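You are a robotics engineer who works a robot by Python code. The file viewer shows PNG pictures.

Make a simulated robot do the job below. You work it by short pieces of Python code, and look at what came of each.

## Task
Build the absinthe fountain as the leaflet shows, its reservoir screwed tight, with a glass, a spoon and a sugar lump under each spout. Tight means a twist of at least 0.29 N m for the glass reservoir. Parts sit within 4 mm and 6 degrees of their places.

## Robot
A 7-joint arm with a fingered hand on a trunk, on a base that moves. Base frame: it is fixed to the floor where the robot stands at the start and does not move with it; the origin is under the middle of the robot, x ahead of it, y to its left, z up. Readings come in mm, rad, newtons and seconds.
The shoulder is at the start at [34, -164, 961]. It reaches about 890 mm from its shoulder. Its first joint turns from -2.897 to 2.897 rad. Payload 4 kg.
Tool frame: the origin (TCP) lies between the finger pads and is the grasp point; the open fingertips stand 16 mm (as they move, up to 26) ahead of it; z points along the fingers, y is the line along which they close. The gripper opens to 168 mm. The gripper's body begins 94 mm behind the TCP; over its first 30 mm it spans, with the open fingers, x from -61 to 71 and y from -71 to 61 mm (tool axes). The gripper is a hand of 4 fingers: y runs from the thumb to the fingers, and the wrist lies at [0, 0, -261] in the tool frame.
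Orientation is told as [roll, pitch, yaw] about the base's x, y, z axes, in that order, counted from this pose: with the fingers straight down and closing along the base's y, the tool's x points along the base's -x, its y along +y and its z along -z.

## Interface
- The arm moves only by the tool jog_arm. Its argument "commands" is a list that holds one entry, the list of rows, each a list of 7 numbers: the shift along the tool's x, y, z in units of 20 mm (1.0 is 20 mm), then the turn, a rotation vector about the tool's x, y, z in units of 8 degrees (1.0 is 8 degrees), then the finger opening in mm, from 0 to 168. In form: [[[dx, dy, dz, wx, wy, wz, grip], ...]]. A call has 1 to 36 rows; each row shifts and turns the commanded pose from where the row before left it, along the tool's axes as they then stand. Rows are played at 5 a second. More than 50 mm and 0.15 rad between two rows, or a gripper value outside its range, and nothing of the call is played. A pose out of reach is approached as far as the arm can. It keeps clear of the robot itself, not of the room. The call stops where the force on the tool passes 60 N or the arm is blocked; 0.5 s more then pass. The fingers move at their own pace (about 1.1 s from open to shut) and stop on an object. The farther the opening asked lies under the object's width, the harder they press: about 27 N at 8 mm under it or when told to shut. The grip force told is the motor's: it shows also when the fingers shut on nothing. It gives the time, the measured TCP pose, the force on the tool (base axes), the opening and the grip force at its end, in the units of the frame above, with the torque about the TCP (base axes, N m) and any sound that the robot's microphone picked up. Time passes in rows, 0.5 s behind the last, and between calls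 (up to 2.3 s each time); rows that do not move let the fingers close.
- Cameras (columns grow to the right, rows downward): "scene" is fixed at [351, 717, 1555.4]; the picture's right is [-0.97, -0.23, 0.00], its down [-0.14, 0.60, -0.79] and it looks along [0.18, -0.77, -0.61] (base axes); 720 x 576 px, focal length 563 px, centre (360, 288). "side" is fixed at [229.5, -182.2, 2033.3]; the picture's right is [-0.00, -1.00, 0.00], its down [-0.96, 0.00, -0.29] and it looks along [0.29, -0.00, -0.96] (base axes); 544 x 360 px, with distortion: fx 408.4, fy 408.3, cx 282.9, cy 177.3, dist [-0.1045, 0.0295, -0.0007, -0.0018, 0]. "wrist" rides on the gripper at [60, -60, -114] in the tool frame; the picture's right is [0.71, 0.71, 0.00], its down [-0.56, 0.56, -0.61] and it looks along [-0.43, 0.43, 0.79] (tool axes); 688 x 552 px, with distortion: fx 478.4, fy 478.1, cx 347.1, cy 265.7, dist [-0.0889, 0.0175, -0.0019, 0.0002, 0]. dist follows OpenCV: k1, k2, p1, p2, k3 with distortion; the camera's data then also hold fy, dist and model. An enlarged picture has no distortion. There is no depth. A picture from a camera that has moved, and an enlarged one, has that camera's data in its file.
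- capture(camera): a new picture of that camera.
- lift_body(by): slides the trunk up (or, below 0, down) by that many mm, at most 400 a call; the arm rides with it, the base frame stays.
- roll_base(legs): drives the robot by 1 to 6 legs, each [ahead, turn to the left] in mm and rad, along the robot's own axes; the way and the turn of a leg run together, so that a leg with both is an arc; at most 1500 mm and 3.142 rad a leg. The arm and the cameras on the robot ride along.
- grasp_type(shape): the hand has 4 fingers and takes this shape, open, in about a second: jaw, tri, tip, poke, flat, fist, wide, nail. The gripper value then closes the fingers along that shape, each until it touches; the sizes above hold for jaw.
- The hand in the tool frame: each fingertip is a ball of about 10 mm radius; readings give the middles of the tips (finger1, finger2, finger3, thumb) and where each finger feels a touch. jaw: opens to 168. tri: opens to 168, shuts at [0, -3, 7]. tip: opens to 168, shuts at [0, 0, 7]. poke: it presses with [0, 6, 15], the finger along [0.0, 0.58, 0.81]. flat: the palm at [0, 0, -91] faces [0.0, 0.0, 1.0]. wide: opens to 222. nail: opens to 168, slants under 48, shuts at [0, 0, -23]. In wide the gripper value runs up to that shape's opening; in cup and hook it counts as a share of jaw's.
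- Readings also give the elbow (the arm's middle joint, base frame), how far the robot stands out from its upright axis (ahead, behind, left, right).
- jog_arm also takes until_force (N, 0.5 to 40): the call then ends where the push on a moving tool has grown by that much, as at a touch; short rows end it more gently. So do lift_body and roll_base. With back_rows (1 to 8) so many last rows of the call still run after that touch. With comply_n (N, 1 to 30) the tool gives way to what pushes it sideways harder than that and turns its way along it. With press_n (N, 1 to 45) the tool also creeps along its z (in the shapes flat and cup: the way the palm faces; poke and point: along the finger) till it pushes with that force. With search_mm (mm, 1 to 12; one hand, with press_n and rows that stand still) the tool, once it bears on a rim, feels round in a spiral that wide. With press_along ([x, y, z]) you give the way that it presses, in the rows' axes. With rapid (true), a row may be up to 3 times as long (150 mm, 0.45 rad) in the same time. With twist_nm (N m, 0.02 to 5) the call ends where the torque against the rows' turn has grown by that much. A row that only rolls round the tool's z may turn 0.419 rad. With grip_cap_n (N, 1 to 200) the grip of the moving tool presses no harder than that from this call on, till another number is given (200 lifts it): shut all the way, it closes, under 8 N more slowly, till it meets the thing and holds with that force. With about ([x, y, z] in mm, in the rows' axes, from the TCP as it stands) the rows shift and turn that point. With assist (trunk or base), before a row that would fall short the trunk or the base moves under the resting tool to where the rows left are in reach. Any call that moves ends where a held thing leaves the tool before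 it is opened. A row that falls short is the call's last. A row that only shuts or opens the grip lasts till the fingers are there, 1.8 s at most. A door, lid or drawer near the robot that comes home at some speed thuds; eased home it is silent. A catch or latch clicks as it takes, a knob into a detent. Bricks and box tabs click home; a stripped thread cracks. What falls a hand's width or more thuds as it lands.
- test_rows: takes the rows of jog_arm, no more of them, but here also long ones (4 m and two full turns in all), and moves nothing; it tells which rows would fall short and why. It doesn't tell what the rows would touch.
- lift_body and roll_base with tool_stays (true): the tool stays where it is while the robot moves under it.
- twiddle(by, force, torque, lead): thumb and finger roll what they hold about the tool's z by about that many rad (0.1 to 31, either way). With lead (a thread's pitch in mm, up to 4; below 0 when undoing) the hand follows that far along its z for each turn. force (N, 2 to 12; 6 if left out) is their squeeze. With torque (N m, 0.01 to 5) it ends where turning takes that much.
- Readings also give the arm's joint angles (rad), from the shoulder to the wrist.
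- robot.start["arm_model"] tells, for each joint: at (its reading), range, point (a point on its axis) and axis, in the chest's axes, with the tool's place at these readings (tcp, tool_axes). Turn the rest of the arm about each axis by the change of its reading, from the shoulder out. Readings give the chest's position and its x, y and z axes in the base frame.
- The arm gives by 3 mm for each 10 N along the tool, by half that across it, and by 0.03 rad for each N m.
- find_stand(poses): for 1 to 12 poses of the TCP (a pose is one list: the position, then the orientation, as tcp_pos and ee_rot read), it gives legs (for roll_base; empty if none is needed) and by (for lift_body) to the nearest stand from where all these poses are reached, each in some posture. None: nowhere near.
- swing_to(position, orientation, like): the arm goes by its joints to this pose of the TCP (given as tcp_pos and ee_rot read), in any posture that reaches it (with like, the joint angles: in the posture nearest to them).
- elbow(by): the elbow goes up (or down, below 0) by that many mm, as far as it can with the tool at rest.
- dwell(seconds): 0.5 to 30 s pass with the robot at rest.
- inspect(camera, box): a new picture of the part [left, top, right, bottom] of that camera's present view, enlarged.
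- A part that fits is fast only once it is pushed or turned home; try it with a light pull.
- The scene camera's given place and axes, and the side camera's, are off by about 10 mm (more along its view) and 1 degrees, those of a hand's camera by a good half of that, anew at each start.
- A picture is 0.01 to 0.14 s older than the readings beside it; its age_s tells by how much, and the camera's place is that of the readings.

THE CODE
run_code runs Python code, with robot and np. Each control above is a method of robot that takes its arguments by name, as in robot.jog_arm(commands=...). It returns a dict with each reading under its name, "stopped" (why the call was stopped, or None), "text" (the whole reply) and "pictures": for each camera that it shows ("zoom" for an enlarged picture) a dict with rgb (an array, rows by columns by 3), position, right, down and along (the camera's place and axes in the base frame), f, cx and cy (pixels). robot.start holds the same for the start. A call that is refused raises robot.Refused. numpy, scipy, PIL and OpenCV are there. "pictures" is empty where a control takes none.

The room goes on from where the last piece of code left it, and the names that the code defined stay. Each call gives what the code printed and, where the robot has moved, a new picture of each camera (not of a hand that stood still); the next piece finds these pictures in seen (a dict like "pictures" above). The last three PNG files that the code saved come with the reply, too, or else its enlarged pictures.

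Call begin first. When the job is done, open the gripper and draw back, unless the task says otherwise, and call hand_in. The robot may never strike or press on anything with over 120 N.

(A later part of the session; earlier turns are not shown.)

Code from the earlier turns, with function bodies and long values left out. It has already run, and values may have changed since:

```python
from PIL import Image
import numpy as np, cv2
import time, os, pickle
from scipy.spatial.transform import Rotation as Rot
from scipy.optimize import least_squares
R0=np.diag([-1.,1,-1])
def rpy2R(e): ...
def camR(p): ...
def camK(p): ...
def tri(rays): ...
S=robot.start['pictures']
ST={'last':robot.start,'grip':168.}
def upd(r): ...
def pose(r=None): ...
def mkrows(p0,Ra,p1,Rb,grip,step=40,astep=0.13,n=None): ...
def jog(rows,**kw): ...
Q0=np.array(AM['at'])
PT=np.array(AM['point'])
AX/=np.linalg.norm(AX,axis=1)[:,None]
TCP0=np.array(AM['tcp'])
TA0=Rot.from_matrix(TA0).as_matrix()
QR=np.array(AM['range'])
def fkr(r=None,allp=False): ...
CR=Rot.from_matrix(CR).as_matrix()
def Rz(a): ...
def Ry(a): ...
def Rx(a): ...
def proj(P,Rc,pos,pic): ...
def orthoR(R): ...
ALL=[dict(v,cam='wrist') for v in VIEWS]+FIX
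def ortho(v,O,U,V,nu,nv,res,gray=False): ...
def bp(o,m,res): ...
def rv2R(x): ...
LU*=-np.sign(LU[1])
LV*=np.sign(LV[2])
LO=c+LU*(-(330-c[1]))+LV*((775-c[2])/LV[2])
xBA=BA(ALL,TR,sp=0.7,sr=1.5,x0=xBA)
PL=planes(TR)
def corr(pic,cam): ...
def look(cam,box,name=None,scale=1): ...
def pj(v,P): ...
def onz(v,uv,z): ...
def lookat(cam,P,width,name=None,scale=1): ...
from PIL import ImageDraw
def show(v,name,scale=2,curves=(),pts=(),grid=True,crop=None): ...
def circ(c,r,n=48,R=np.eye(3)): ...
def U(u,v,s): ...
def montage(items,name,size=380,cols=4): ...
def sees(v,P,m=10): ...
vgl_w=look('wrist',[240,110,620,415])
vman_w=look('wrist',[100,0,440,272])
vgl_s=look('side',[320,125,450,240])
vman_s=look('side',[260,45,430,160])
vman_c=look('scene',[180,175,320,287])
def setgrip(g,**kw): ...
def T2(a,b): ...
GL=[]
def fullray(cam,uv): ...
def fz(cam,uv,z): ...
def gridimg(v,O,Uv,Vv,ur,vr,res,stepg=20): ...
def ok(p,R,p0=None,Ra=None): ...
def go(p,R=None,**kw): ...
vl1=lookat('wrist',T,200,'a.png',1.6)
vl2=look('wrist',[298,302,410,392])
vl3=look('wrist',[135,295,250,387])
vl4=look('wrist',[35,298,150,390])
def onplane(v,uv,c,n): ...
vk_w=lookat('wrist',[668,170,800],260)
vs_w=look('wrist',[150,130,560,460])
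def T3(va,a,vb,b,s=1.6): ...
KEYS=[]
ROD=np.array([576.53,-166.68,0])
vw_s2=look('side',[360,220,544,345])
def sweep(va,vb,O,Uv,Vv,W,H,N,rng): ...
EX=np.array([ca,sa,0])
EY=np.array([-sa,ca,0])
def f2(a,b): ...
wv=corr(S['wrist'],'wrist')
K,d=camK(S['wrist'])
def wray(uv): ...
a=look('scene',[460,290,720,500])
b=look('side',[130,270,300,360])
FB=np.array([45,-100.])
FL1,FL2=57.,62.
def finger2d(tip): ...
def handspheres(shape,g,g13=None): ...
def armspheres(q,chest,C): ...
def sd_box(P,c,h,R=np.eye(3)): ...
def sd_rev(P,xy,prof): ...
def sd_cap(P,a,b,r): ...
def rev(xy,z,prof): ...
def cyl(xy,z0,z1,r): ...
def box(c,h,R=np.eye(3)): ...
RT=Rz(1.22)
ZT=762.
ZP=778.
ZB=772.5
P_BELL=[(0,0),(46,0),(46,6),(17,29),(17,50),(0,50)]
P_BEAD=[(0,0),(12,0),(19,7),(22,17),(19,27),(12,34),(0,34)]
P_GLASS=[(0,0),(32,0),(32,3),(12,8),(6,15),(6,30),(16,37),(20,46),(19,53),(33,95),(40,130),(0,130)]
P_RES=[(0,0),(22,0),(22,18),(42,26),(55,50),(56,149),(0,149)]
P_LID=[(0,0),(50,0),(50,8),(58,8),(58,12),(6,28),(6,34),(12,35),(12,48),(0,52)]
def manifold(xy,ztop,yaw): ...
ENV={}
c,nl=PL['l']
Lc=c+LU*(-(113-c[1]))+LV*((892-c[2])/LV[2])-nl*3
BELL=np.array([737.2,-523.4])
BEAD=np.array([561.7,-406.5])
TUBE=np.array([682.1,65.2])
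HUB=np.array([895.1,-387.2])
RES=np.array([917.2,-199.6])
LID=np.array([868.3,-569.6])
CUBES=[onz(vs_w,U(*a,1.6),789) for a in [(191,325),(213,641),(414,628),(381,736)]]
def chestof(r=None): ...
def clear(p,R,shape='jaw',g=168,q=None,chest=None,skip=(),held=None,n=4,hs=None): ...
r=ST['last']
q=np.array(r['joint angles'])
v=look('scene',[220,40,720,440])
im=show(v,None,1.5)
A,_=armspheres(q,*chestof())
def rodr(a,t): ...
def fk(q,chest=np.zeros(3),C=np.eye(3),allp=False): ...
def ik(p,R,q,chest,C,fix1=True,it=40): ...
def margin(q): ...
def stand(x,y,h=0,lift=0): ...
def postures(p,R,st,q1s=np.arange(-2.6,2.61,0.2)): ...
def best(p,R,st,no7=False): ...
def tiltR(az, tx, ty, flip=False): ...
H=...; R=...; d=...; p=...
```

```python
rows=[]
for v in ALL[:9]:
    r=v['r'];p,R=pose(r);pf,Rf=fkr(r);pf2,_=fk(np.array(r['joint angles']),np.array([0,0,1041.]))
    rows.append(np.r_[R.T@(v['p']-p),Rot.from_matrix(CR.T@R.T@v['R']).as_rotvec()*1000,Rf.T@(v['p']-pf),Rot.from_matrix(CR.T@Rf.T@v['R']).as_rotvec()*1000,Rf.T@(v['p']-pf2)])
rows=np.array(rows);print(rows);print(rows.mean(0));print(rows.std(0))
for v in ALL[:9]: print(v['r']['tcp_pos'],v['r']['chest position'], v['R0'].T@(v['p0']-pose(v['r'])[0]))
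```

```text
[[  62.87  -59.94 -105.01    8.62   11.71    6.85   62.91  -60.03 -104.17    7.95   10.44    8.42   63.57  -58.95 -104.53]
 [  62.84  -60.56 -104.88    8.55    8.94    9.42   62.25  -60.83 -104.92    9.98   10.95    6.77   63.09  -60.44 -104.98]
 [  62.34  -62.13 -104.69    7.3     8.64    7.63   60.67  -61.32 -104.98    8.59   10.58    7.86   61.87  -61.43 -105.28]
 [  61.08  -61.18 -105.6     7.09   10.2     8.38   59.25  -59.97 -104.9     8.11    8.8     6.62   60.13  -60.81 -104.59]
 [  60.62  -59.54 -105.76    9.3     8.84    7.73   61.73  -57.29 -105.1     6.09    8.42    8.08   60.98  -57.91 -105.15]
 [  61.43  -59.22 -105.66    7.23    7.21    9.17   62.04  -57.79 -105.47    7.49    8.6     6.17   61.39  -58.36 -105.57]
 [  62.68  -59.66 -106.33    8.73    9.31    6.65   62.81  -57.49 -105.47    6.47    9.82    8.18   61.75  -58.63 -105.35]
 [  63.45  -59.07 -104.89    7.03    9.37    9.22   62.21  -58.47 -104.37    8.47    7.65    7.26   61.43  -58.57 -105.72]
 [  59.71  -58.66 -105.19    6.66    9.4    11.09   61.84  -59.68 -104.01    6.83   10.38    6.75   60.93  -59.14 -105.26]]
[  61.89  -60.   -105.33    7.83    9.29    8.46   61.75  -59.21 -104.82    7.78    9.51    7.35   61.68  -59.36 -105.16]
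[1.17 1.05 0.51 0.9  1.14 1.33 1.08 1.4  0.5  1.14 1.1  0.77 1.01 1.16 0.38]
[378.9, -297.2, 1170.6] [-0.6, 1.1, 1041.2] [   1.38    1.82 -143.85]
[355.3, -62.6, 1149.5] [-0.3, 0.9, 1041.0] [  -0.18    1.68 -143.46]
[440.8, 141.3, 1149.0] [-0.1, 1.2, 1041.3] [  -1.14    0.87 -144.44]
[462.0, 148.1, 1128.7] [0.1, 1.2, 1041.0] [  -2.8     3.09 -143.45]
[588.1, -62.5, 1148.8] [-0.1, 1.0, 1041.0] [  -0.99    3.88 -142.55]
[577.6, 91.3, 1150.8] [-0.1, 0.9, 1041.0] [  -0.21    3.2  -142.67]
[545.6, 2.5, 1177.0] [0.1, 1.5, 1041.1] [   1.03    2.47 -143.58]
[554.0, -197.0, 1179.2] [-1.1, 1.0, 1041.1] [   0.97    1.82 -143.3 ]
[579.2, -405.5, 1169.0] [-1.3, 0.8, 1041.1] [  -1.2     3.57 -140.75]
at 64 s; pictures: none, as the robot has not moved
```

```python
import warnings;warnings.filterwarnings('ignore')
CAMT=rows.mean(0)[:3].copy();CAMR=CR@rv2R(rows.mean(0)[3:6]/1000)
REFV=ALL+[vgl_s,vman_s,vman_c,vgl_w,vman_w,vl1,vs_w,vk_w]
RES_=0.7
MOS={}
def mkmos(key,O,Uv,Vv,W,H,views,okf):
    nu,nv=int(W/RES_),int(H/RES_);st=[]
    for v in views:
        o,m,_=ortho(v,O,Uv,Vv,nu,nv,RES_,True)
        if m.mean()<0.02: continue
        b=bp(o,m,RES_);b[~m]=np.nan;st.append(b)
    st=np.array(st);M=np.nan_to_num(np.nanmedian(st,0)).astype(np.float32)
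    MOS[key]=(np.array(O,float),np.array(Uv,float),np.array(Vv,float),M,okf)
mkmos('p',[756,14,778.2],[0,-1,0],[-1,0,0],360,360,REFV,lambda P:np.linalg.norm(P[:2]-ROD[:2])<150)
mkmos('t',[1030,330,762.1],[0,-1,0],[-1,0,0],1000,670,REFV,lambda P:np.linalg.norm(P[:2]-ROD[:2])>190 and 395<P[0]<1000 and -640<P[1]<0 and not(P[0]>740 and P[1]>-120))
mkmos('l',LO-LU*20-LV*20,LU,LV,460,330,[ALL[i] for i in(6,9,15,3,2)]+[vl1,vl3,vl4,vl2],lambda P:20<(P-LO)@LU<400 and 15<(P-LO)@LV<270)
def matches(v,keys='ptl',srch=8,half=16,step=20,thr=0.5):
    X=[];uv=[];kk=[]
    for k in keys:
        O,Uv,Vv,M,okf=MOS[k];o,m,_=ortho(v,O,Uv,Vv,M.shape[1],M.shape[0],RES_,True)
        if m.mean()<0.003 or (O-v['p'])@np.cross(Uv,Vv)==0: continue
        b=bp(o,m,RES_);h=int(half/RES_);s=int(srch/RES_)
        for a in range(h+s,M.shape[1]-h-s,int(step/RES_)):
            for c in range(h+s,M.shape[0]-h-s,int(step/RES_)):
                if not m[c-h:c+h+1:h,a-h:a+h+1:h].all(): continue
                P=O+a*RES_*Uv+c*RES_*Vv
                if not okf(P) or (P-v['p'])@v['R'][:,2]<50: continue
                C=cv2.matchTemplate(M[c-h-s:c+h+s+1,a-h-s:a+h+s+1],b[c-h:c+h+1,a-h:a+h+1],cv2.TM_CCOEFF_NORMED);_,mx,_,(x,y)=cv2.minMaxLoc(C)
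                if mx<thr or x in(0,2*s) or y in(0,2*s): continue
                dx=0.5*(C[y,x-1]-C[y,x+1])/(C[y,x-1]-2*mx+C[y,x+1]);dy=0.5*(C[y-1,x]-C[y+1,x])/(C[y-1,x]-2*mx+C[y+1,x])
                X.append(P+(x+dx-s)*RES_*Uv+(y+dy-s)*RES_*Vv);uv.append(pj(v,P));kk.append(k)
    return np.array(X),np.array(uv),np.array(kk)
def register(v,keys='ptl',srch=8,sp=(1.5,1.5,0.7),sr=(1.5,1.5,2.5),verbose=True):
    R1,p1=v['R'].copy(),v['p'].copy();x=np.zeros(6)
    for s in ((srch,4) if srch>8 else (srch,)):
        X,uv,kk=matches(v,keys,s)
        if len(X)<5: print('register: too few',len(X));return None
        k=v['pic']['f']/np.linalg.norm(X-v['p'],axis=1)
        f=lambda x:np.r_[((proj(X,rv2R(x[3:]/1000)@R1,p1+x[:3],v['pic'])-uv)/k[:,None]).ravel()/0.3,x/np.r_[sp,sr]]
        for fs in(20,5,1.5): x=least_squares(f,x,loss='cauchy',f_scale=fs).x
        v['R']=rv2R(x[3:]/1000)@R1;v['p']=p1+x[:3]
    e=np.linalg.norm(f(x)[:-6].reshape(-1,2),axis=1)*0.3
    if verbose: print('reg',x,{str(c):(int(((e<0.6)&(kk==c)).sum()),int((kk==c).sum())) for c in set(kk)},'med %.2f'%np.median(e))
    return x
WC=[np.eye(3),np.zeros(3)]   # map = WC_R @ reported + WC_t
def corr(pic,cam):
    k={'wrist':0,'scene':6,'side':12}[cam];R=orthoR(camR(pic));p=np.array(pic['position'],float)
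    Rc=R@rv2R(xBA[k+3:k+6]/1000);pc=p+R@xBA[k:k+3]
    if cam=='wrist': Rc=WC[0]@Rc;pc=WC[0]@pc+WC[1]
    return dict(pic=pic,cam=cam,R0=R,p0=p,R=Rc,p=pc)
def toolof(v):
    R=v['R']@CAMR.T;return v['p']-R@CAMT,R
def pose(r=None):
    r=r or ST['last']; return WC[0]@np.array(r['tcp_pos'],float)+WC[1], WC[0]@rpy2R(r['ee_rot'])
def chestof(r=None):
    r=r or ST['last'];return WC[0]@np.array(r['chest position'])+WC[1],WC[0]@orthoR(np.array(r['chest axes']).T)
def wristpic():
    r=ST['last'];p=np.array(r['tcp_pos']);R=rpy2R(r['ee_rot']);Rc=R@CR
    return dict(S['wrist'],position=p+R@np.array([60.5,-61,-114.3]),right=Rc[:,0],down=Rc[:,1],along=Rc[:,2])
def cpose(): return toolof(corr(robot.capture(camera='wrist')['pictures']['wrist'],'wrist'))
v=look('wrist',[90,0,600,410]);t0=time.time();register(v);print(time.time()-t0,toolof(v)[0],pose()[0])
Image.fromarray(np.clip(MOS['t'][3]*70+128,0,255).astype(np.uint8)).save('a.png')
RD=Rz(-135)@R0
for st in [(50,-270,0,0),(50,-270,0,65),(50,-270,0,-60)]:
    print(st)
    for nm,p,R in [('bell',[*BELL,809],RD),('bell up',[*BELL,1000],RD),('put',[432,-335,809],RD),('regrasp',[428,-335,809],tiltR(0,31,-13.5)),('top',[573,-167,1110],tiltR(0,31,-13.5)),('bot',[573,-167,840],tiltR(0,31,-13.5))]:
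        o=postures(np.array(p,float),R,stand(*st));print(' ',nm,[round(q[0],1) for q in o],best(np.array(p,float),R,stand(*st)))
```

```text
reg [ 0.2  -1.    0.47 -1.05  0.35 -0.9 ] {'p': (23, 38), 't': (7, 7), 'l': (28, 34)} med 0.24
0.7193787097930908 [ 557.14  160.41 1122.05] [ 558.8  162.1 1123.3]
(50, -270, 0, 0)
  bell [np.float64(-0.2), np.float64(0.0), np.float64(0.2), np.float64(0.4), np.float64(0.6), np.float64(0.8), np.float64(1.0)] (array([ 0.4 , -0.02,  0.97,  1.05, -0.  ,  1.13,  0.41]), np.float64(0.88))
  bell up [] (None, -1)
  put [np.float64(-1.6), np.float64(-1.4), np.float64(-1.2), np.float64(-1.0), np.float64(-0.8), np.float64(-0.6), np.float64(1.0), np.float64(1.2), np.float64(1.4), np.float64(1.6), np.float64(1.8), np.float64(2.0)] (array([-1.2 ,  1.9 ,  0.39,  2.07, -0.  ,  0.68,  0.09]), np.float64(0.46))
  regrasp [np.float64(-1.4)] (array([-1.4 ,  2.35,  0.29,  2.53, -0.31, -0.17,  0.58]), np.float64(0.01))
  top [np.float64(-2.2), np.float64(-2.0), np.float64(-1.8), np.float64(-1.6), np.float64(-1.4), np.float64(-1.2), np.float64(-1.0), np.float64(-0.8), np.float64(-0.6), np.float64(-0.4), np.float64(-0.2), np.float64(0.0), np.float64(0.2)] (array([-1.4 ,  1.33, -0.07,  1.69,  0.41,  0.94,  1.17]), np.float64(0.88))
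  bot [np.float64(-2.4), np.float64(-2.2), np.float64(-2.0), np.float64(-1.8), np.float64(-1.6), np.float64(-1.4), np.float64(-1.2), np.float64(-1.0), np.float64(0.2), np.float64(0.4), np.float64(0.6), np.float64(0.8), np.float64(1.0), np.float64(1.2), np.float64(1.4)] (array([-1.8 ,  1.77,  0.5 ,  1.95,  0.22,  0.14,  1.44]), np.float64(0.58))
(50, -270, 0, 65)
  bell [np.float64(-0.2), np.float64(0.0), np.float64(0.2), np.float64(0.4), np.float64(0.6), np.float64(0.8), np.float64(1.0)] (array([ 0.4 , -0.02,  1.1 ,  1.04, -0.  ,  1.  ,  0.41]), np.float64(0.96))
  bell up [np.float64(0.0), np.float64(0.2), np.float64(0.4), np.float64(0.6), np.float64(0.8)] (array([ 0.4 , -0.02,  0.86,  0.8 , -0.  ,  1.48,  0.41]), np.float64(0.53))
  put [np.float64(-1.6), np.float64(-1.4), np.float64(-1.2), np.float64(-1.0), np.float64(-0.8), np.float64(-0.6), np.float64(1.0), np.float64(1.2), np.float64(1.4), np.float64(1.6), np.float64(1.8), np.float64(2.0)] (array([-1.2 ,  1.9 ,  0.58,  2.06, -0.  ,  0.49,  0.09]), np.float64(0.46))
  regrasp [np.float64(-1.4)] (array([-1.4 ,  2.35,  0.59,  2.47, -0.34, -0.4 ,  0.5 ]), np.float64(0.0))
  top [np.float64(-2.6), np.float64(-2.4), np.float64(-2.2), np.float64(-2.0), np.float64(-1.8), np.float64(-1.6), np.float64(-1.4), np.float64(-1.2), np.float64(-1.0), np.float64(-0.8), np.float64(-0.6), np.float64(-0.4), np.float64(-0.2), np.float64(0.0), np.float64(0.2), np.float64(0.4), np.float64(0.6), np.float64(0.8), np.float64(1.0), np.float64(1.2)] (array([-1.6 ,  1.57,  0.05,  1.78,  0.3 ,  0.74,  1.27]), np.float64(0.79))
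  bot [np.float64(-2.4), np.float64(-2.2), np.float64(-2.0), np.float64(-1.8), np.float64(-1.6), np.float64(-1.4), np.float64(-1.2), np.float64(-1.0), np.float64(0.0), np.float64(0.2), np.float64(0.4), np.float64(0.6), np.float64(0.8), np.float64(1.0), np.float64(1.2), np.float64(1.4)] (array([-1.8 ,  1.77,  0.68,  1.94,  0.21, -0.03,  1.48]), np.float64(0.58))
(50, -270, 0, -60)
  bell [np.float64(-0.2), np.float64(0.0), np.float64(0.2), np.float64(0.4), np.float64(0.6), np.float64(0.8)] (array([ 0.4 , -0.02,  0.89,  0.98, -0.  ,  1.27,  0.41]), np.float64(0.73))
  bell up [] (None, -1)
  put [np.float64(-1.6), np.float64(-1.4), np.float64(-1.2), np.float64(-1.0), np.float64(-0.8), np.float64(-0.6), np.float64(-0.4), np.float64(0.8), np.float64(1.0), np.float64(1.2), np.float64(1.4), np.float64(1.6), np.float64(1.8), np.float64(2.0)] (array([-1.2 ,  1.9 ,  0.25,  2.02, -0.  ,  0.87,  0.09]), np.float64(0.46))
  regrasp [np.float64(-1.4)] (array([-1.4 ,  2.34,  0.04,  2.51, -0.31,  0.08,  0.66]), np.float64(0.01))
  top [np.float64(-1.6), np.float64(-1.4), np.float64(-1.2), np.float64(-1.0), np.float64(-0.8), np.float64(-0.6)] (array([-1.4 ,  1.27,  0.01,  1.38,  0.68,  1.14,  0.93]), np.float64(0.78))
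  bot [np.float64(-2.4), np.float64(-2.2), np.float64(-2.0), np.float64(-1.8), np.float64(-1.6), np.float64(-1.4), np.float64(-1.2), np.float64(-1.0), np.float64(-0.8), np.float64(0.0), np.float64(0.2), np.float64(0.4), np.float64(0.6), np.float64(0.8), np.float64(1.0), np.float64(1.2), np.float64(1.4)] (array([-1.8 ,  1.77,  0.36,  1.91,  0.23,  0.31,  1.4 ]), np.float64(0.58))
at 64 s; pictures: a.png
```

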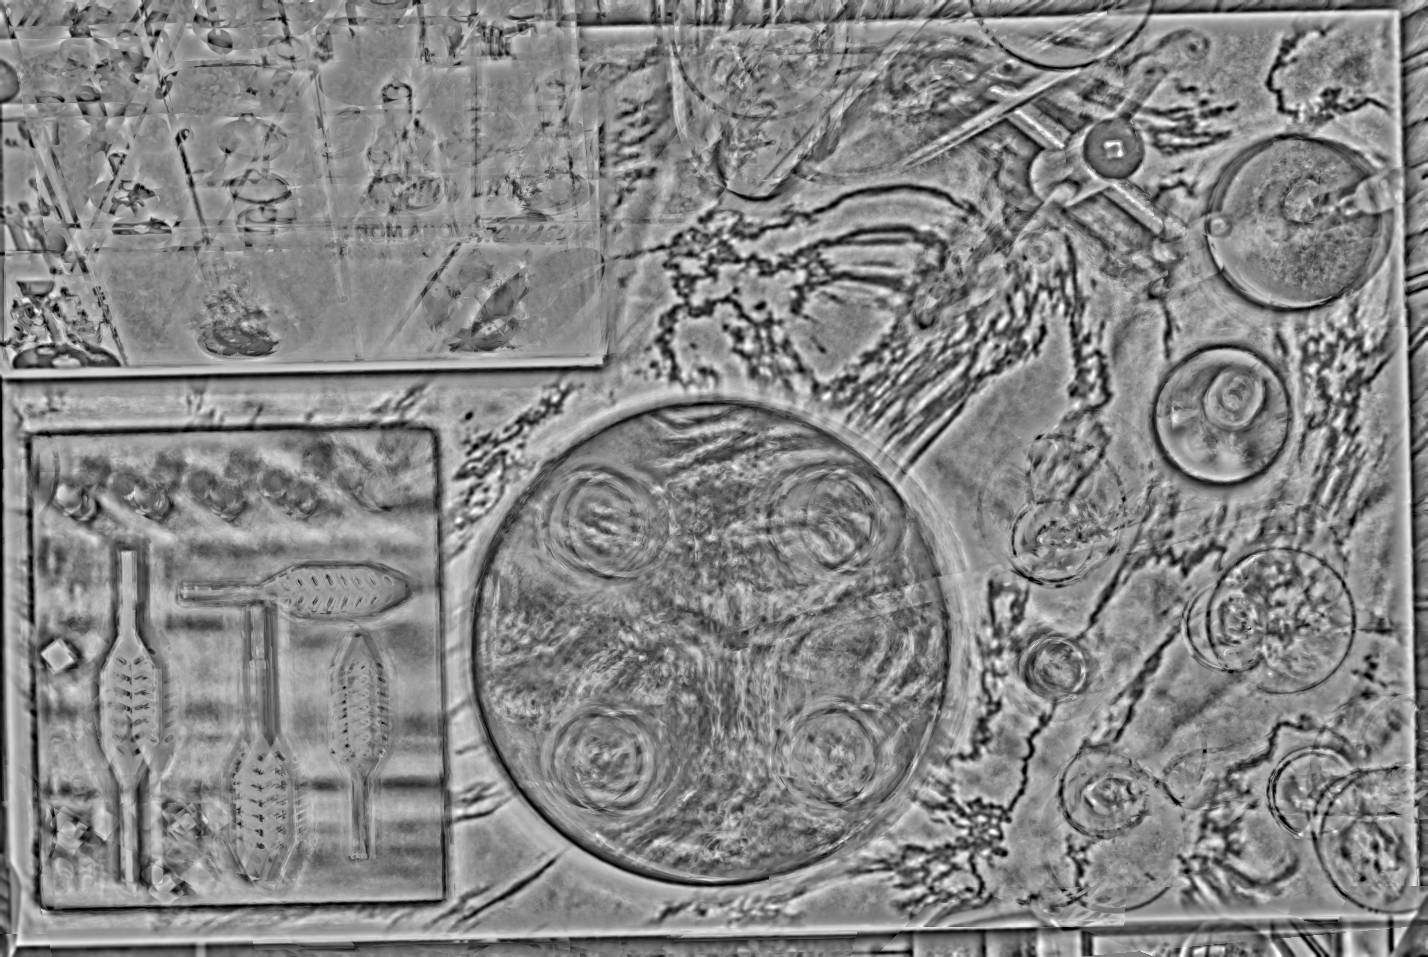

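```python
ST['shape']='jaw';ST['held']=None
def shape(s):
    r=upd(robot.grasp_type(shape=s));ST['shape']=s;ST['grip']=168.;return r
def pathclear(p1,R1,g=None,skip=(),p0=None,Ra=None,arm=True,n=None):
    if p0 is None: p0,Ra=pose()
    g0=ST['last']['grip_width'] if g is None else g
    hs=handspheres(ST['shape'],g0);rv=Rot.from_matrix(Ra.T@R1).as_rotvec()
    n=n or int(max(np.linalg.norm(p1-p0)/12,np.linalg.norm(rv)/0.08))+1
    q=np.array(ST['last']['joint angles']);ch=chestof();worst={}
    for s in np.linspace(0,1,n+1)[1:]:
        p=p0+(p1-p0)*s;R=Ra@rv2R(rv*s)
        if arm:
            qq=ik(p,R,q,*ch,fix1=False);q=q if qq is None else qq
        for d,k,l in clear(p,R,q=q if arm else None,chest=ch,skip=skip,held=ST['held'],hs=hs,n=6):
            if k not in worst or d<worst[k][0]: worst[k]=(d,k,l,round(float(s),2))
    return sorted(worst.values())[:4]
def mv(p,R=None,skip=(),minc=8,step=40,astep=0.13,src=None,quiet=False,**kw):
    p0,Ra=src or pose();p=np.array(p,float)
    if R is None: R=Ra
    c=pathclear(p,R,skip=skip,p0=p0,Ra=Ra)
    if c[0][0]<minc: raise RuntimeError('clearance %s'%c)
    rows=mkrows(p0,Ra,p,R,ST['grip'],step,astep)
    t=robot.test_rows(commands=[[[float(x) for x in a] for a in (rows if len(rows)<=36 else mkrows(p0,Ra,p,R,ST['grip'],n=30))]])['text']
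    if not t.startswith('every') and 'assist' not in kw: raise RuntimeError(t)
    while rows:
        r=jog(rows[:36],**kw);rows=rows[36:]
        if r['stopped']: break
    if not quiet or r['stopped']: status();print('   clr',c[:2])
    return r
def status(r=None):
    r=r or ST['last'];p,R=pose(r)
    print('t',r['time_s'],'p',p,'z',R[:,2],'F',r.get('mean force',r['force']),'M',r['moment'],'w',r['grip_width'],'gf',r['grip_force'],'q',np.array(r['joint angles']),'STOP: %s'%r['stopped'] if r['stopped'] else '')
    for k in r:
        if k not in KNOWN: print('   ',k,':',r[k])
KNOWN=set(robot.start.keys())|{'mean force',"joints allow a turn about the tool's z of"}
def rel(d,rv=(0,0,0),n=None,step=10,g=None,quiet=False,**kw):
    p0,Ra=pose();rows=mkrows(p0,Ra,p0+np.array(d,float),rv2R(np.array(rv,float))@Ra,ST['grip'] if g is None else g,step,0.1,n)
    r=jog(rows,**kw)
    if not quiet or r['stopped']: status()
    return r
def base(legs,**kw):
    r=upd(robot.roll_base(legs=[[float(a),float(b)] for a,b in legs],**kw));print('base',r['robot x, y, heading'],r['stopped'],r['stands out']);return r
def lift(by,**kw):
    r=upd(robot.lift_body(by=float(by),**kw));print('lift',r['trunk travel left (down, up)'],r['stopped']);return r
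lift(63)
mv([380,-20,1200],RD)
setgrip(60);status()
base([[0,1.79]])
```

```text
lift [-588.0, 2.0] None
t 70.8 p [ 379.5  -19.8 1200.5] z [-0.  0. -1.] F [0.3, 0.1, 0.6] M [-0.03, -0.02, -0.01] w 167.4 gf 0.2 q [ 0.95 -1.43 -0.22  1.58  0.02  1.78  1.24] 
   clr [(193.0, 'rod', 'f2t', 0.82), (210.6, 'table', 'link1', 0.68)]
t 73.2 p [ 379.8  -19.5 1200.4] z [-0.  0. -1.] F [0.02, -0.01, 0.07] M [0.0, -0.03, 0.03] w 59.0 gf 0.0 q [ 0.95 -1.43 -0.22  1.58  0.02  1.78  1.24] 
base [-4.3, 0.4, 1.81] None [448.0, 263.0, 267.0, 267.0]
at 78 s; pictures: scene, wrist, side
```

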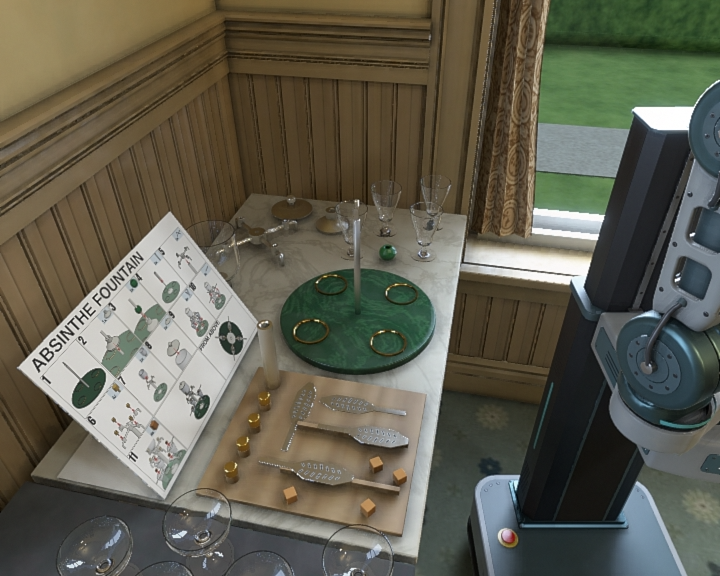

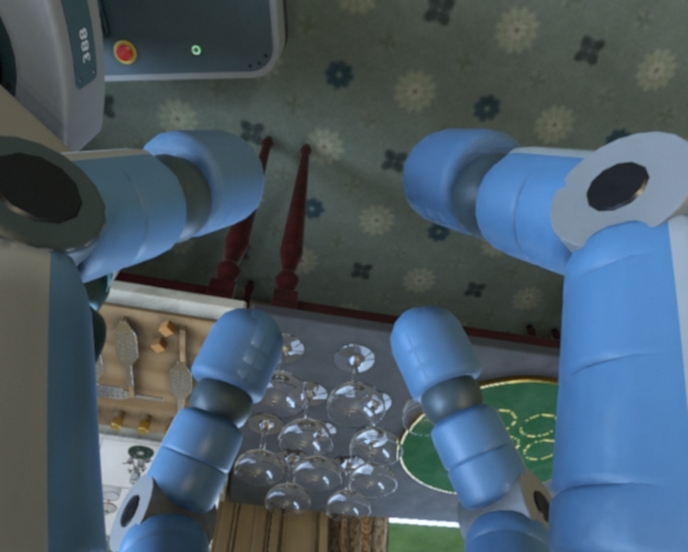

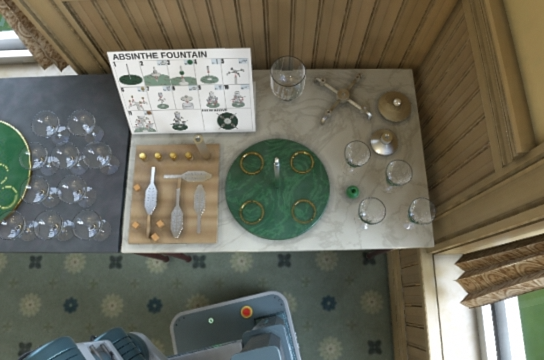

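```python
r=base([[-275,0]])
r=base([[0,-r['robot x, y, heading'][2]]])
setgrip(168)
def rereg(box=(90,0,600,410),srch=25,keys='ptl',apply=True):
    v=look('wrist',box);R1,p1=v['R'].copy(),v['p'].copy()
    x=register(v,keys,srch,sp=(15,15,0.7),sr=(1.5,1.5,25))
    if x is None: return v
    if apply:
        dR=rv2R(np.array([0,0,x[5]/1000]));pt,_=toolof(v);pt0=p1-(R1@CAMR.T)@CAMT
        dt=pt-dR@pt0;dt[2]=0
        WC[0]=dR@WC[0];WC[1]=dR@WC[1]+dt
        print('WC yaw mrad %.1f'%(Rot.from_matrix(WC[0]).as_rotvec()[2]*1000),'shift at rod',WC[0]@ROD+WC[1]-ROD)
    return v
status();v=rereg();show(v,'a.png',1.2)
```

```text
base [64.1, -265.5, 1.809] None [449.0, 260.0, 267.0, 267.0]
base [66.2, -267.9, 0.003] None [448.0, 258.0, 267.0, 267.0]
t 85.8 p [ 445.7 -286.3 1198.7] z [-0.  0. -1.] F [0.2, 0.01, 0.28] M [0.02, -0.01, -0.03] w 166.4 gf 0.1 q [ 0.95 -1.43 -0.22  1.58  0.02  1.77  1.25] 
reg [ 1.54  1.59 -0.62 -0.97  1.01 -0.65] {'p': (7, 7), 't': (93, 144)} med 0.35
WC yaw mrad -0.6 shift at rod [1.46 1.4  0.  ]
at 86 s; pictures: scene, wrist, side, a.png
```

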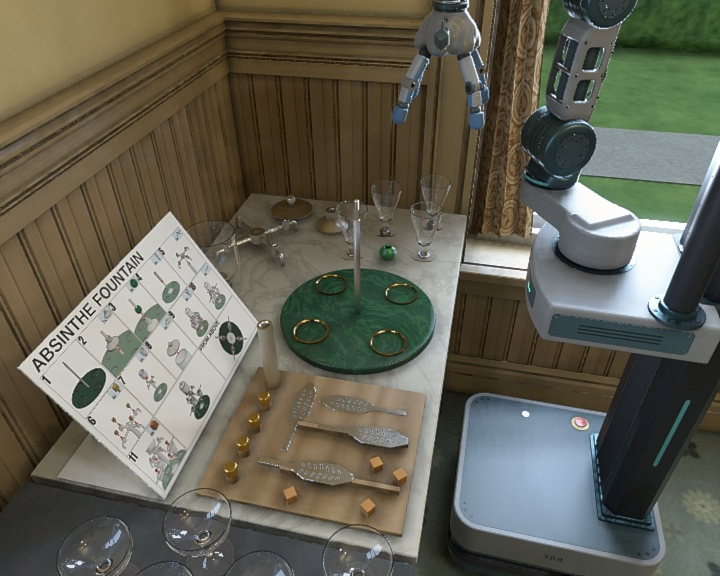

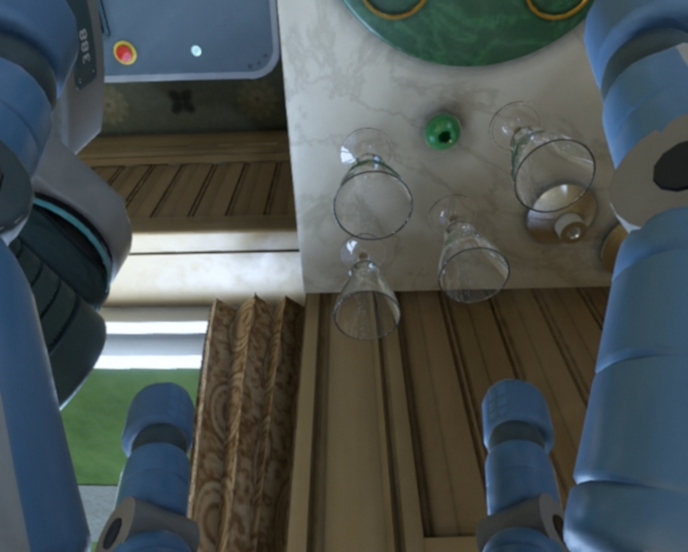

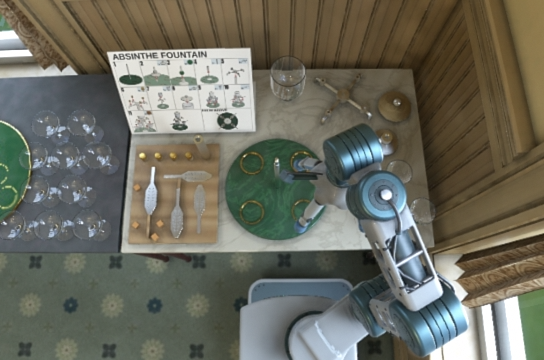

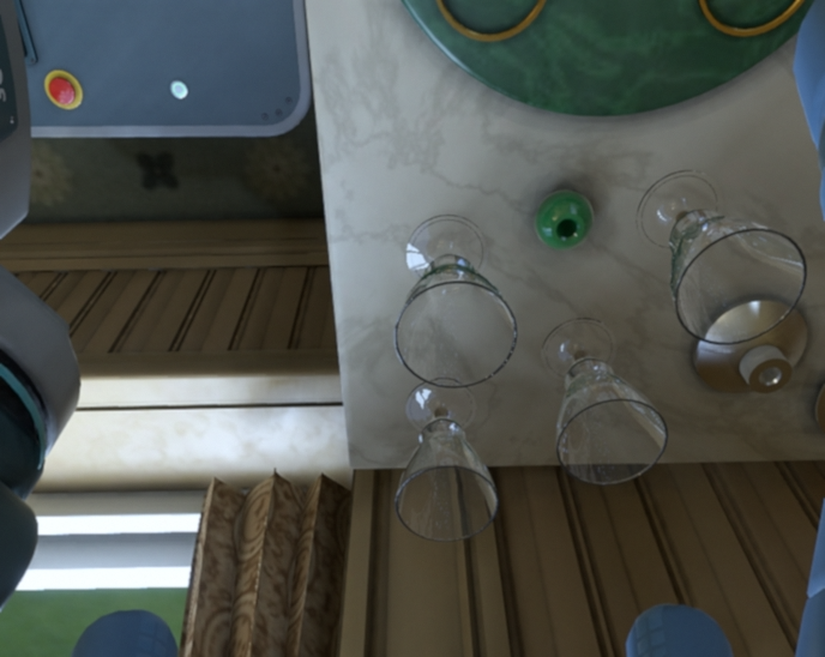

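```python
setgrip(50)
mv([600,-340,1120],RD)
mv([760,-290,960],RD)
mv([760,-290,800],RD)
v=rereg(box=(200,0,480,225),srch=8,apply=False);print(toolof(v)[0],cpose()[0])
r=rel([0,0,-30],step=2,until_force=2.5)
r=upd(robot.dwell(seconds=0.6));status();print(r['fingertips'],cpose()[0])
v=lookat('scene',[760,-290,780],120,'a.png',1.3)
```

```text
t 89.9 p [ 598.45 -340.21 1121.6 ] z [-0. -0. -1.] F [-0.3, -0.4, -0.9] M [-0.02, -0.02, 0.01] w 51.4 gf 0.0 q [ 0.95 -1.12  0.24  1.33  0.05  1.57  0.9 ] 
   clr [(143.6, 'rod', 'f1t', 0.69), (178.5, 'glass2', 'link1', 0.06)]
t 91.6 p [ 760.38 -289.32  959.2 ] z [-0.01  0.   -1.  ] F [-1.1, -0.8, -0.1] M [0.03, -0.03, 0.02] w 51.4 gf 0.2 q [ 0.61 -0.74  0.83  0.97 -0.02  1.35  0.94] 
   clr [(89.6, 'res', 'f1t', 1.0), (93.2, 'glass0', 'f3t', 0.95)]
Traceback (most recent call last):
  File "code34", line 5, in <module>
    mv([760,-290,800],RD)
    ~~^^^^^^^^^^^^^^^^^^^
  File "code32", line 22, in mv
    if c[0][0]<minc: raise RuntimeError('clearance %s'%c)
                     ^^^^^^^^^^^^^^^^^^^^^^^^^^^^^^^^^^^^
RuntimeError: clearance [(6.7, 'manifold', 'f2t', 1.0), (13.9, 'plate', 'tht', 1.0), (21.0, 'table', 'f1t', 1.0), (41.6, 'glass0', 'f3p', 0.71)]
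at 92 s; pictures: scene, wrist, side
```

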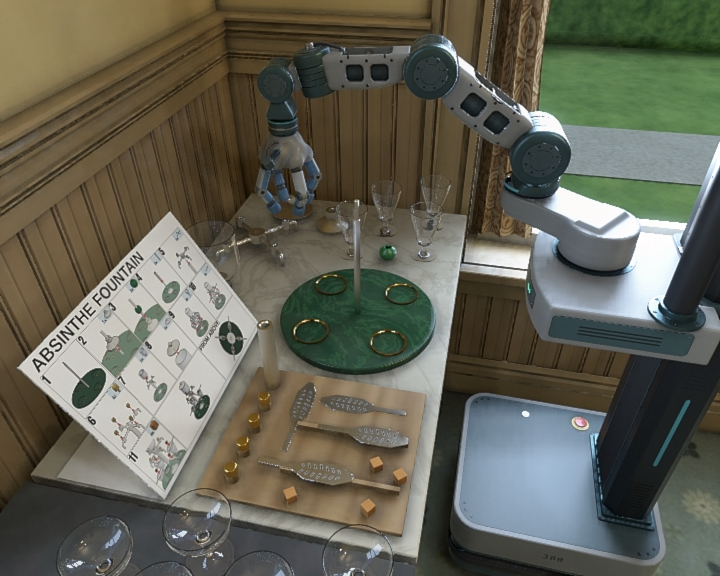

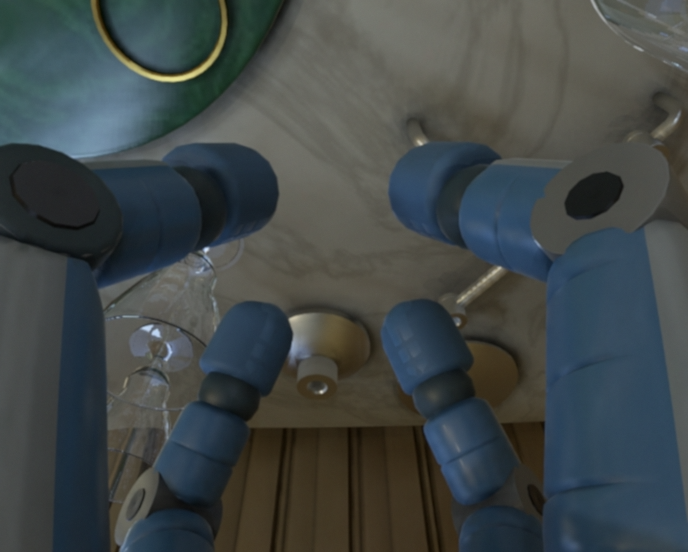

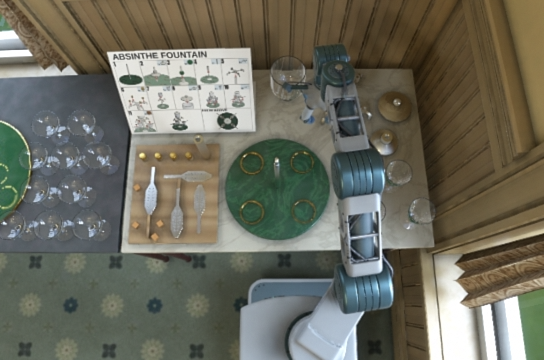

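```python
mv([765,-392,960],RD)
mv([765,-392,800],RD)
print(cpose()[0])
r=rel([0,0,-30],step=2,until_force=2.5)
r=upd(robot.dwell(seconds=0.6));status();print(r['fingertips'],cpose()[0])
v=lookat('scene',[765,-392,780],120,'a.png',1.3)
```

```text
t 92.7 p [ 764.31 -392.02  962.  ] z [ 0.01 -0.   -1.  ] F [-0.4, 0.2, 0.5] M [-0.03, -0.04, -0.01] w 51.4 gf 0.0 q [ 0.68 -0.63  0.84  0.94  0.01  1.35  0.74] 
   clr [(67.5, 'glass0', 'f3t', 0.89), (93.0, 'res', 'f1t', 0.11)]
t 94.2 p [ 767.11 -391.92  800.3 ] z [ 0.  0. -1.] F [0.1, -0.1, 0.4] M [-0.01, 0.03, 0.02] w 51.4 gf 0.0 q [ 0.71 -0.67  1.13  1.   -0.01  1.01  0.76] 
   clr [(17.9, 'manifold', 'f1d', 1.0), (20.7, 'glass0', 'palm', 1.0)]
[ 765.55 -392.37  798.78]
t 97.4 p [ 765.61 -391.92  778.  ] z [ 0.  0. -1.] F [-1.0, 0.3, 0.8] M [-0.02, -0.01, -0.05] w 51.6 gf 0.0 q [ 0.7  -0.65  1.17  0.99 -0.01  0.97  0.75] STOP: stopped in row 13: the force on the tool changed by as much as was asked; the commanded pose now lies on the row's line, as far along as the tool got
    touch : [[35.6, 0.3, 17.4], [-3.8, 36.7, 18.2], None, None]
    stopped in row 13 : the force on the tool changed by as much as was asked; the commanded pose now lies on the row's line, as far along as the tool got
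t 98.0 p [ 765.61 -391.92  778.  ] z [ 0.  0. -1.] F [-0.13, -0.12, 0.15] M [-0.01, -0.01, -0.05] w 51.6 gf 0.1 q [ 0.7  -0.65  1.17  0.99 -0.01  0.97  0.75] 
[[33.9, -0.3, 7.2], [0.0, 33.5, 6.5], [-35.0, -0.1, 5.7], [0.2, -35.5, 6.3]] [ 766.63 -391.28  775.96]
at 98 s; pictures: scene, wrist, side, a.png
```

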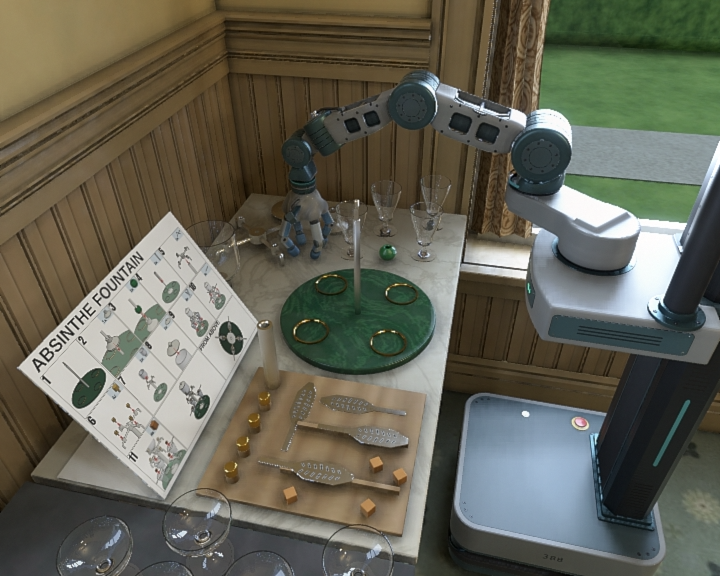

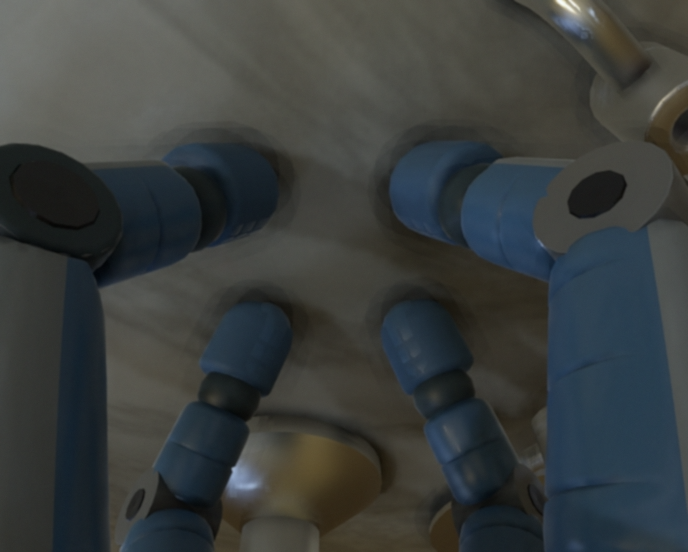

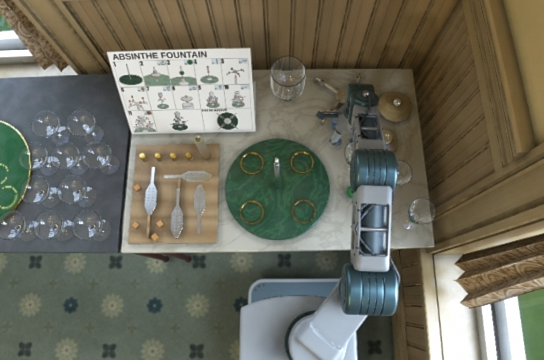

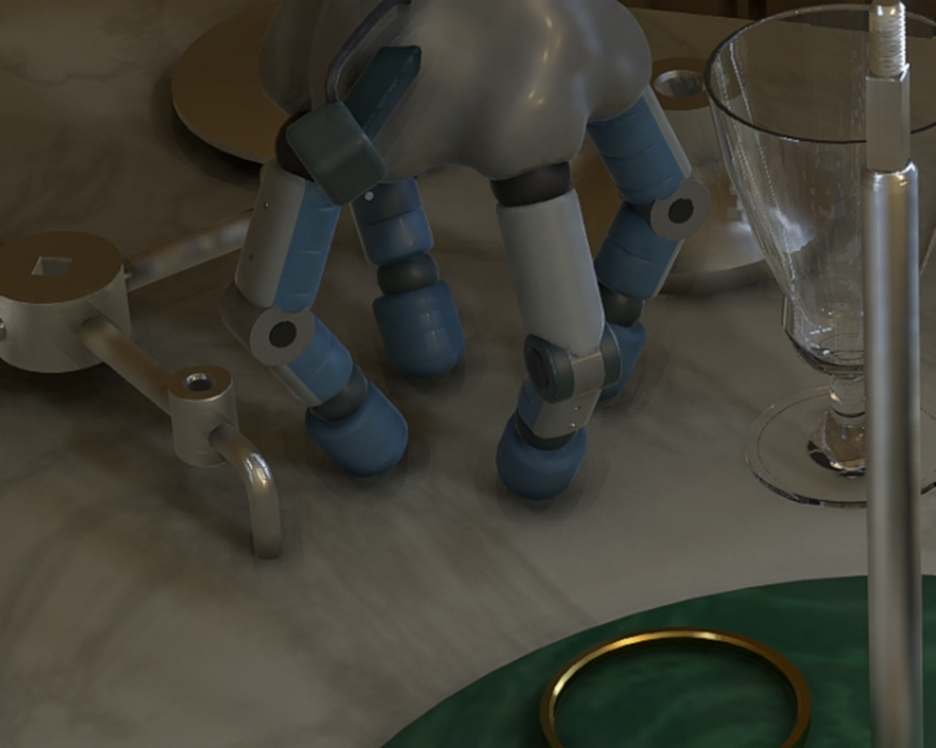

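```python
v=look('wrist',[60,0,640,465]);print(toolof(v)[0]);register(v,'t',5,sp=(3,3,3),sr=(1.5,1.5,2.5));print(toolof(v)[0])
setgrip(51)
mv([765,-392,900],RD,minc=-5)
setgrip(120)
v=look('wrist',[60,0,640,465]);print(toolof(v)[0],pose()[0]);register(v,'tp',5,sp=(3,3,3),sr=(1.5,1.5,2.5));print(toolof(v)[0])
show(v,'a.png',1.3,[circ([*BELL,811.7],16.7),circ([*BELL,768],46)])
```

```text
[ 766.63 -391.28  775.96]
reg [-2.91 -0.8   1.46 -0.28  0.42  9.13] {'t': (7, 13)} med 0.55
[ 764.45 -392.13  777.45]
t 99.6 p [ 766.11 -391.52  898.5 ] z [-0. -0. -1.] F [-0.4, -0.4, 0.0] M [-0.02, 0.0, 0.03] w 52.0 gf 0.1 q [ 0.68 -0.63  0.92  1.02 -0.    1.2   0.74] 
   clr [(10.0, 'table', 'f3t', 0.09), (12.1, 'manifold', 'f1d', 0.09)]
[ 764.81 -391.8   898.08] [ 765.91 -391.42  898.5 ]
reg [-1.79  0.03  0.98  0.04 -0.49 -0.4 ] {'t': (63, 127)} med 0.62
[ 763.04 -391.77  899.06]
at 101 s; pictures: scene, wrist, side, a.png
```

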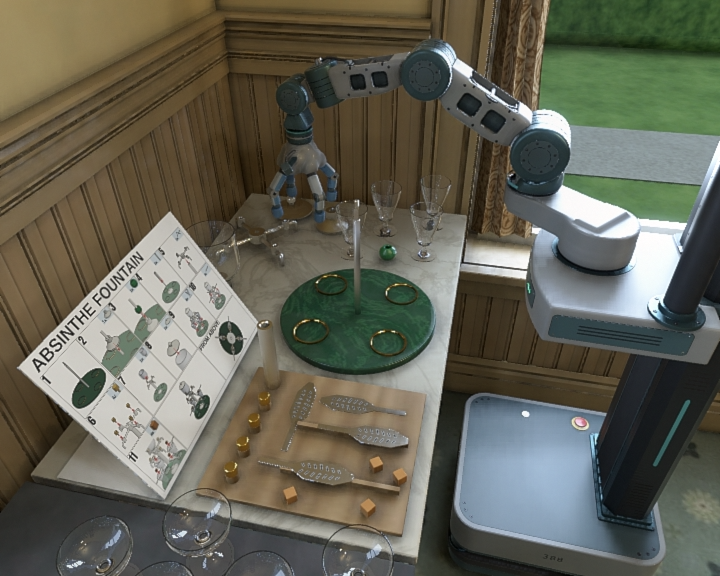

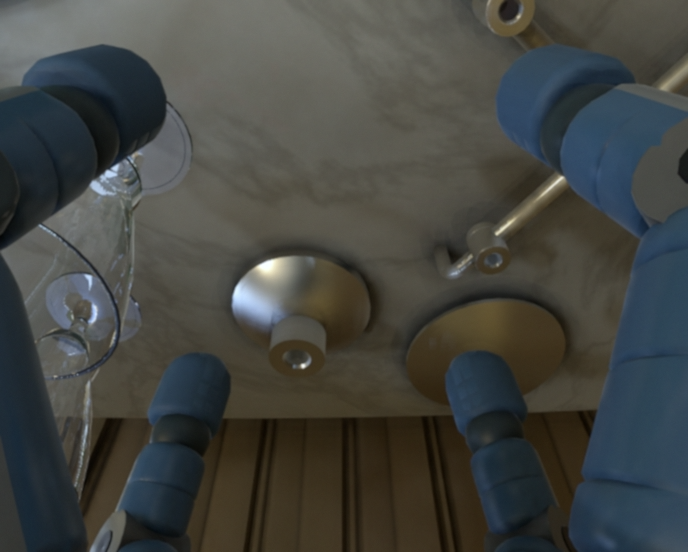

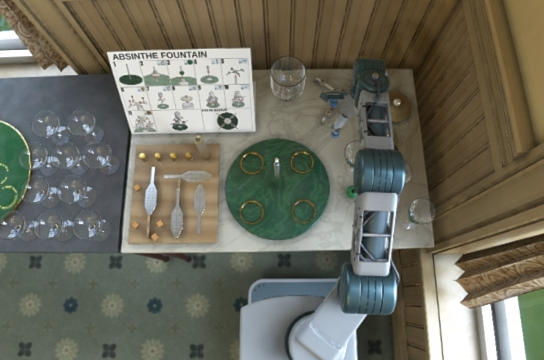

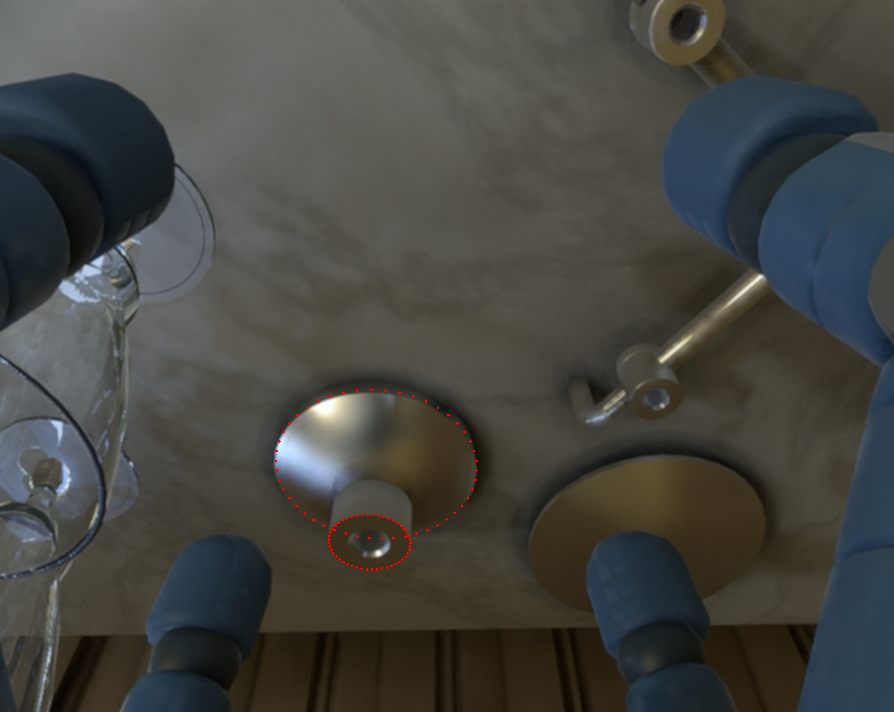

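```python
setgrip(56)
mv([*BELL,900],RD)
mv([*BELL,850],RD)
v=look('wrist',[150,30,530,335]);register(v,'t',5,sp=(3,3,1.5),sr=(1.5,1.5,2.5));pt,Rt=toolof(v);print(pt,pose()[0])
def drawballs(v,im,scale,balls,col=(255,255,0)):
    d=ImageDraw.Draw(im)
    for P,rad in balls:
        a=P-v['p'];D=np.linalg.norm(a);a/=D;e1=np.cross(a,[0.3,0.2,1]);e1/=np.linalg.norm(e1);e2=np.cross(a,e1)
        for u in (pj(v,circ(P-a*rad*rad/D,rad*np.sqrt(1-(rad/D)**2),40,np.c_[e1,e2,a]))+.5)*scale-.5: d.ellipse([u[0]-.8,u[1]-.8,u[0]+.8,u[1]+.8],fill=col)
ft=np.array(ST['last']['fingertips']);print(ft)
rr=np.mean(np.linalg.norm(ft[:,:2],axis=1));zz=ft[:,2].mean()
im=show(v,None,1.6,[circ([*BELL,811.7],16.7),circ([*BELL,768],46)])
drawballs(v,im,1.6,[(pt+Rt@np.array([a*rr,b*rr,zz]),10) for a,b in((1,0),(0,1),(-1,0),(0,-1))]);im.save('a.png')
```

```text
t 103.9 p [ 736.53 -522.1   902.2 ] z [-0.  0. -1.] F [0.0, 0.5, 0.2] M [0.0, -0.03, -0.03] w 56.0 gf 0.0 q [ 0.8  -0.52  0.94  0.98 -0.01  1.23  0.51] 
   clr [(23.0, 'glass0', 'tht', 0.5), (66.5, 'glass1', 'f3d', 0.92)]
t 104.8 p [ 737.93 -524.8   848.8 ] z [ 0.   -0.01 -1.  ] F [0.1, -0.2, -0.1] M [0.03, -0.01, 0.01] w 56.0 gf 0.0 q [ 0.86 -0.6   1.07  0.96  0.01  1.11  0.52] 
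   clr [(27.2, 'bell', 'f1t', 1.0), (27.7, 'glass0', 'thp', 1.0)]
reg [-0.18  1.07 -0.21  0.06  0.03  2.22] {'t': (13, 21)} med 0.40
[ 735.69 -525.08  847.39] [ 737.93 -524.8   848.8 ]
[[ 36.8  -0.1   6.7]
 [  0.4  36.5   6.1]
 [-37.4  -0.4   7.4]
 [  0.2 -37.1   7. ]]
at 105 s; pictures: scene, wrist, side, a.png
```

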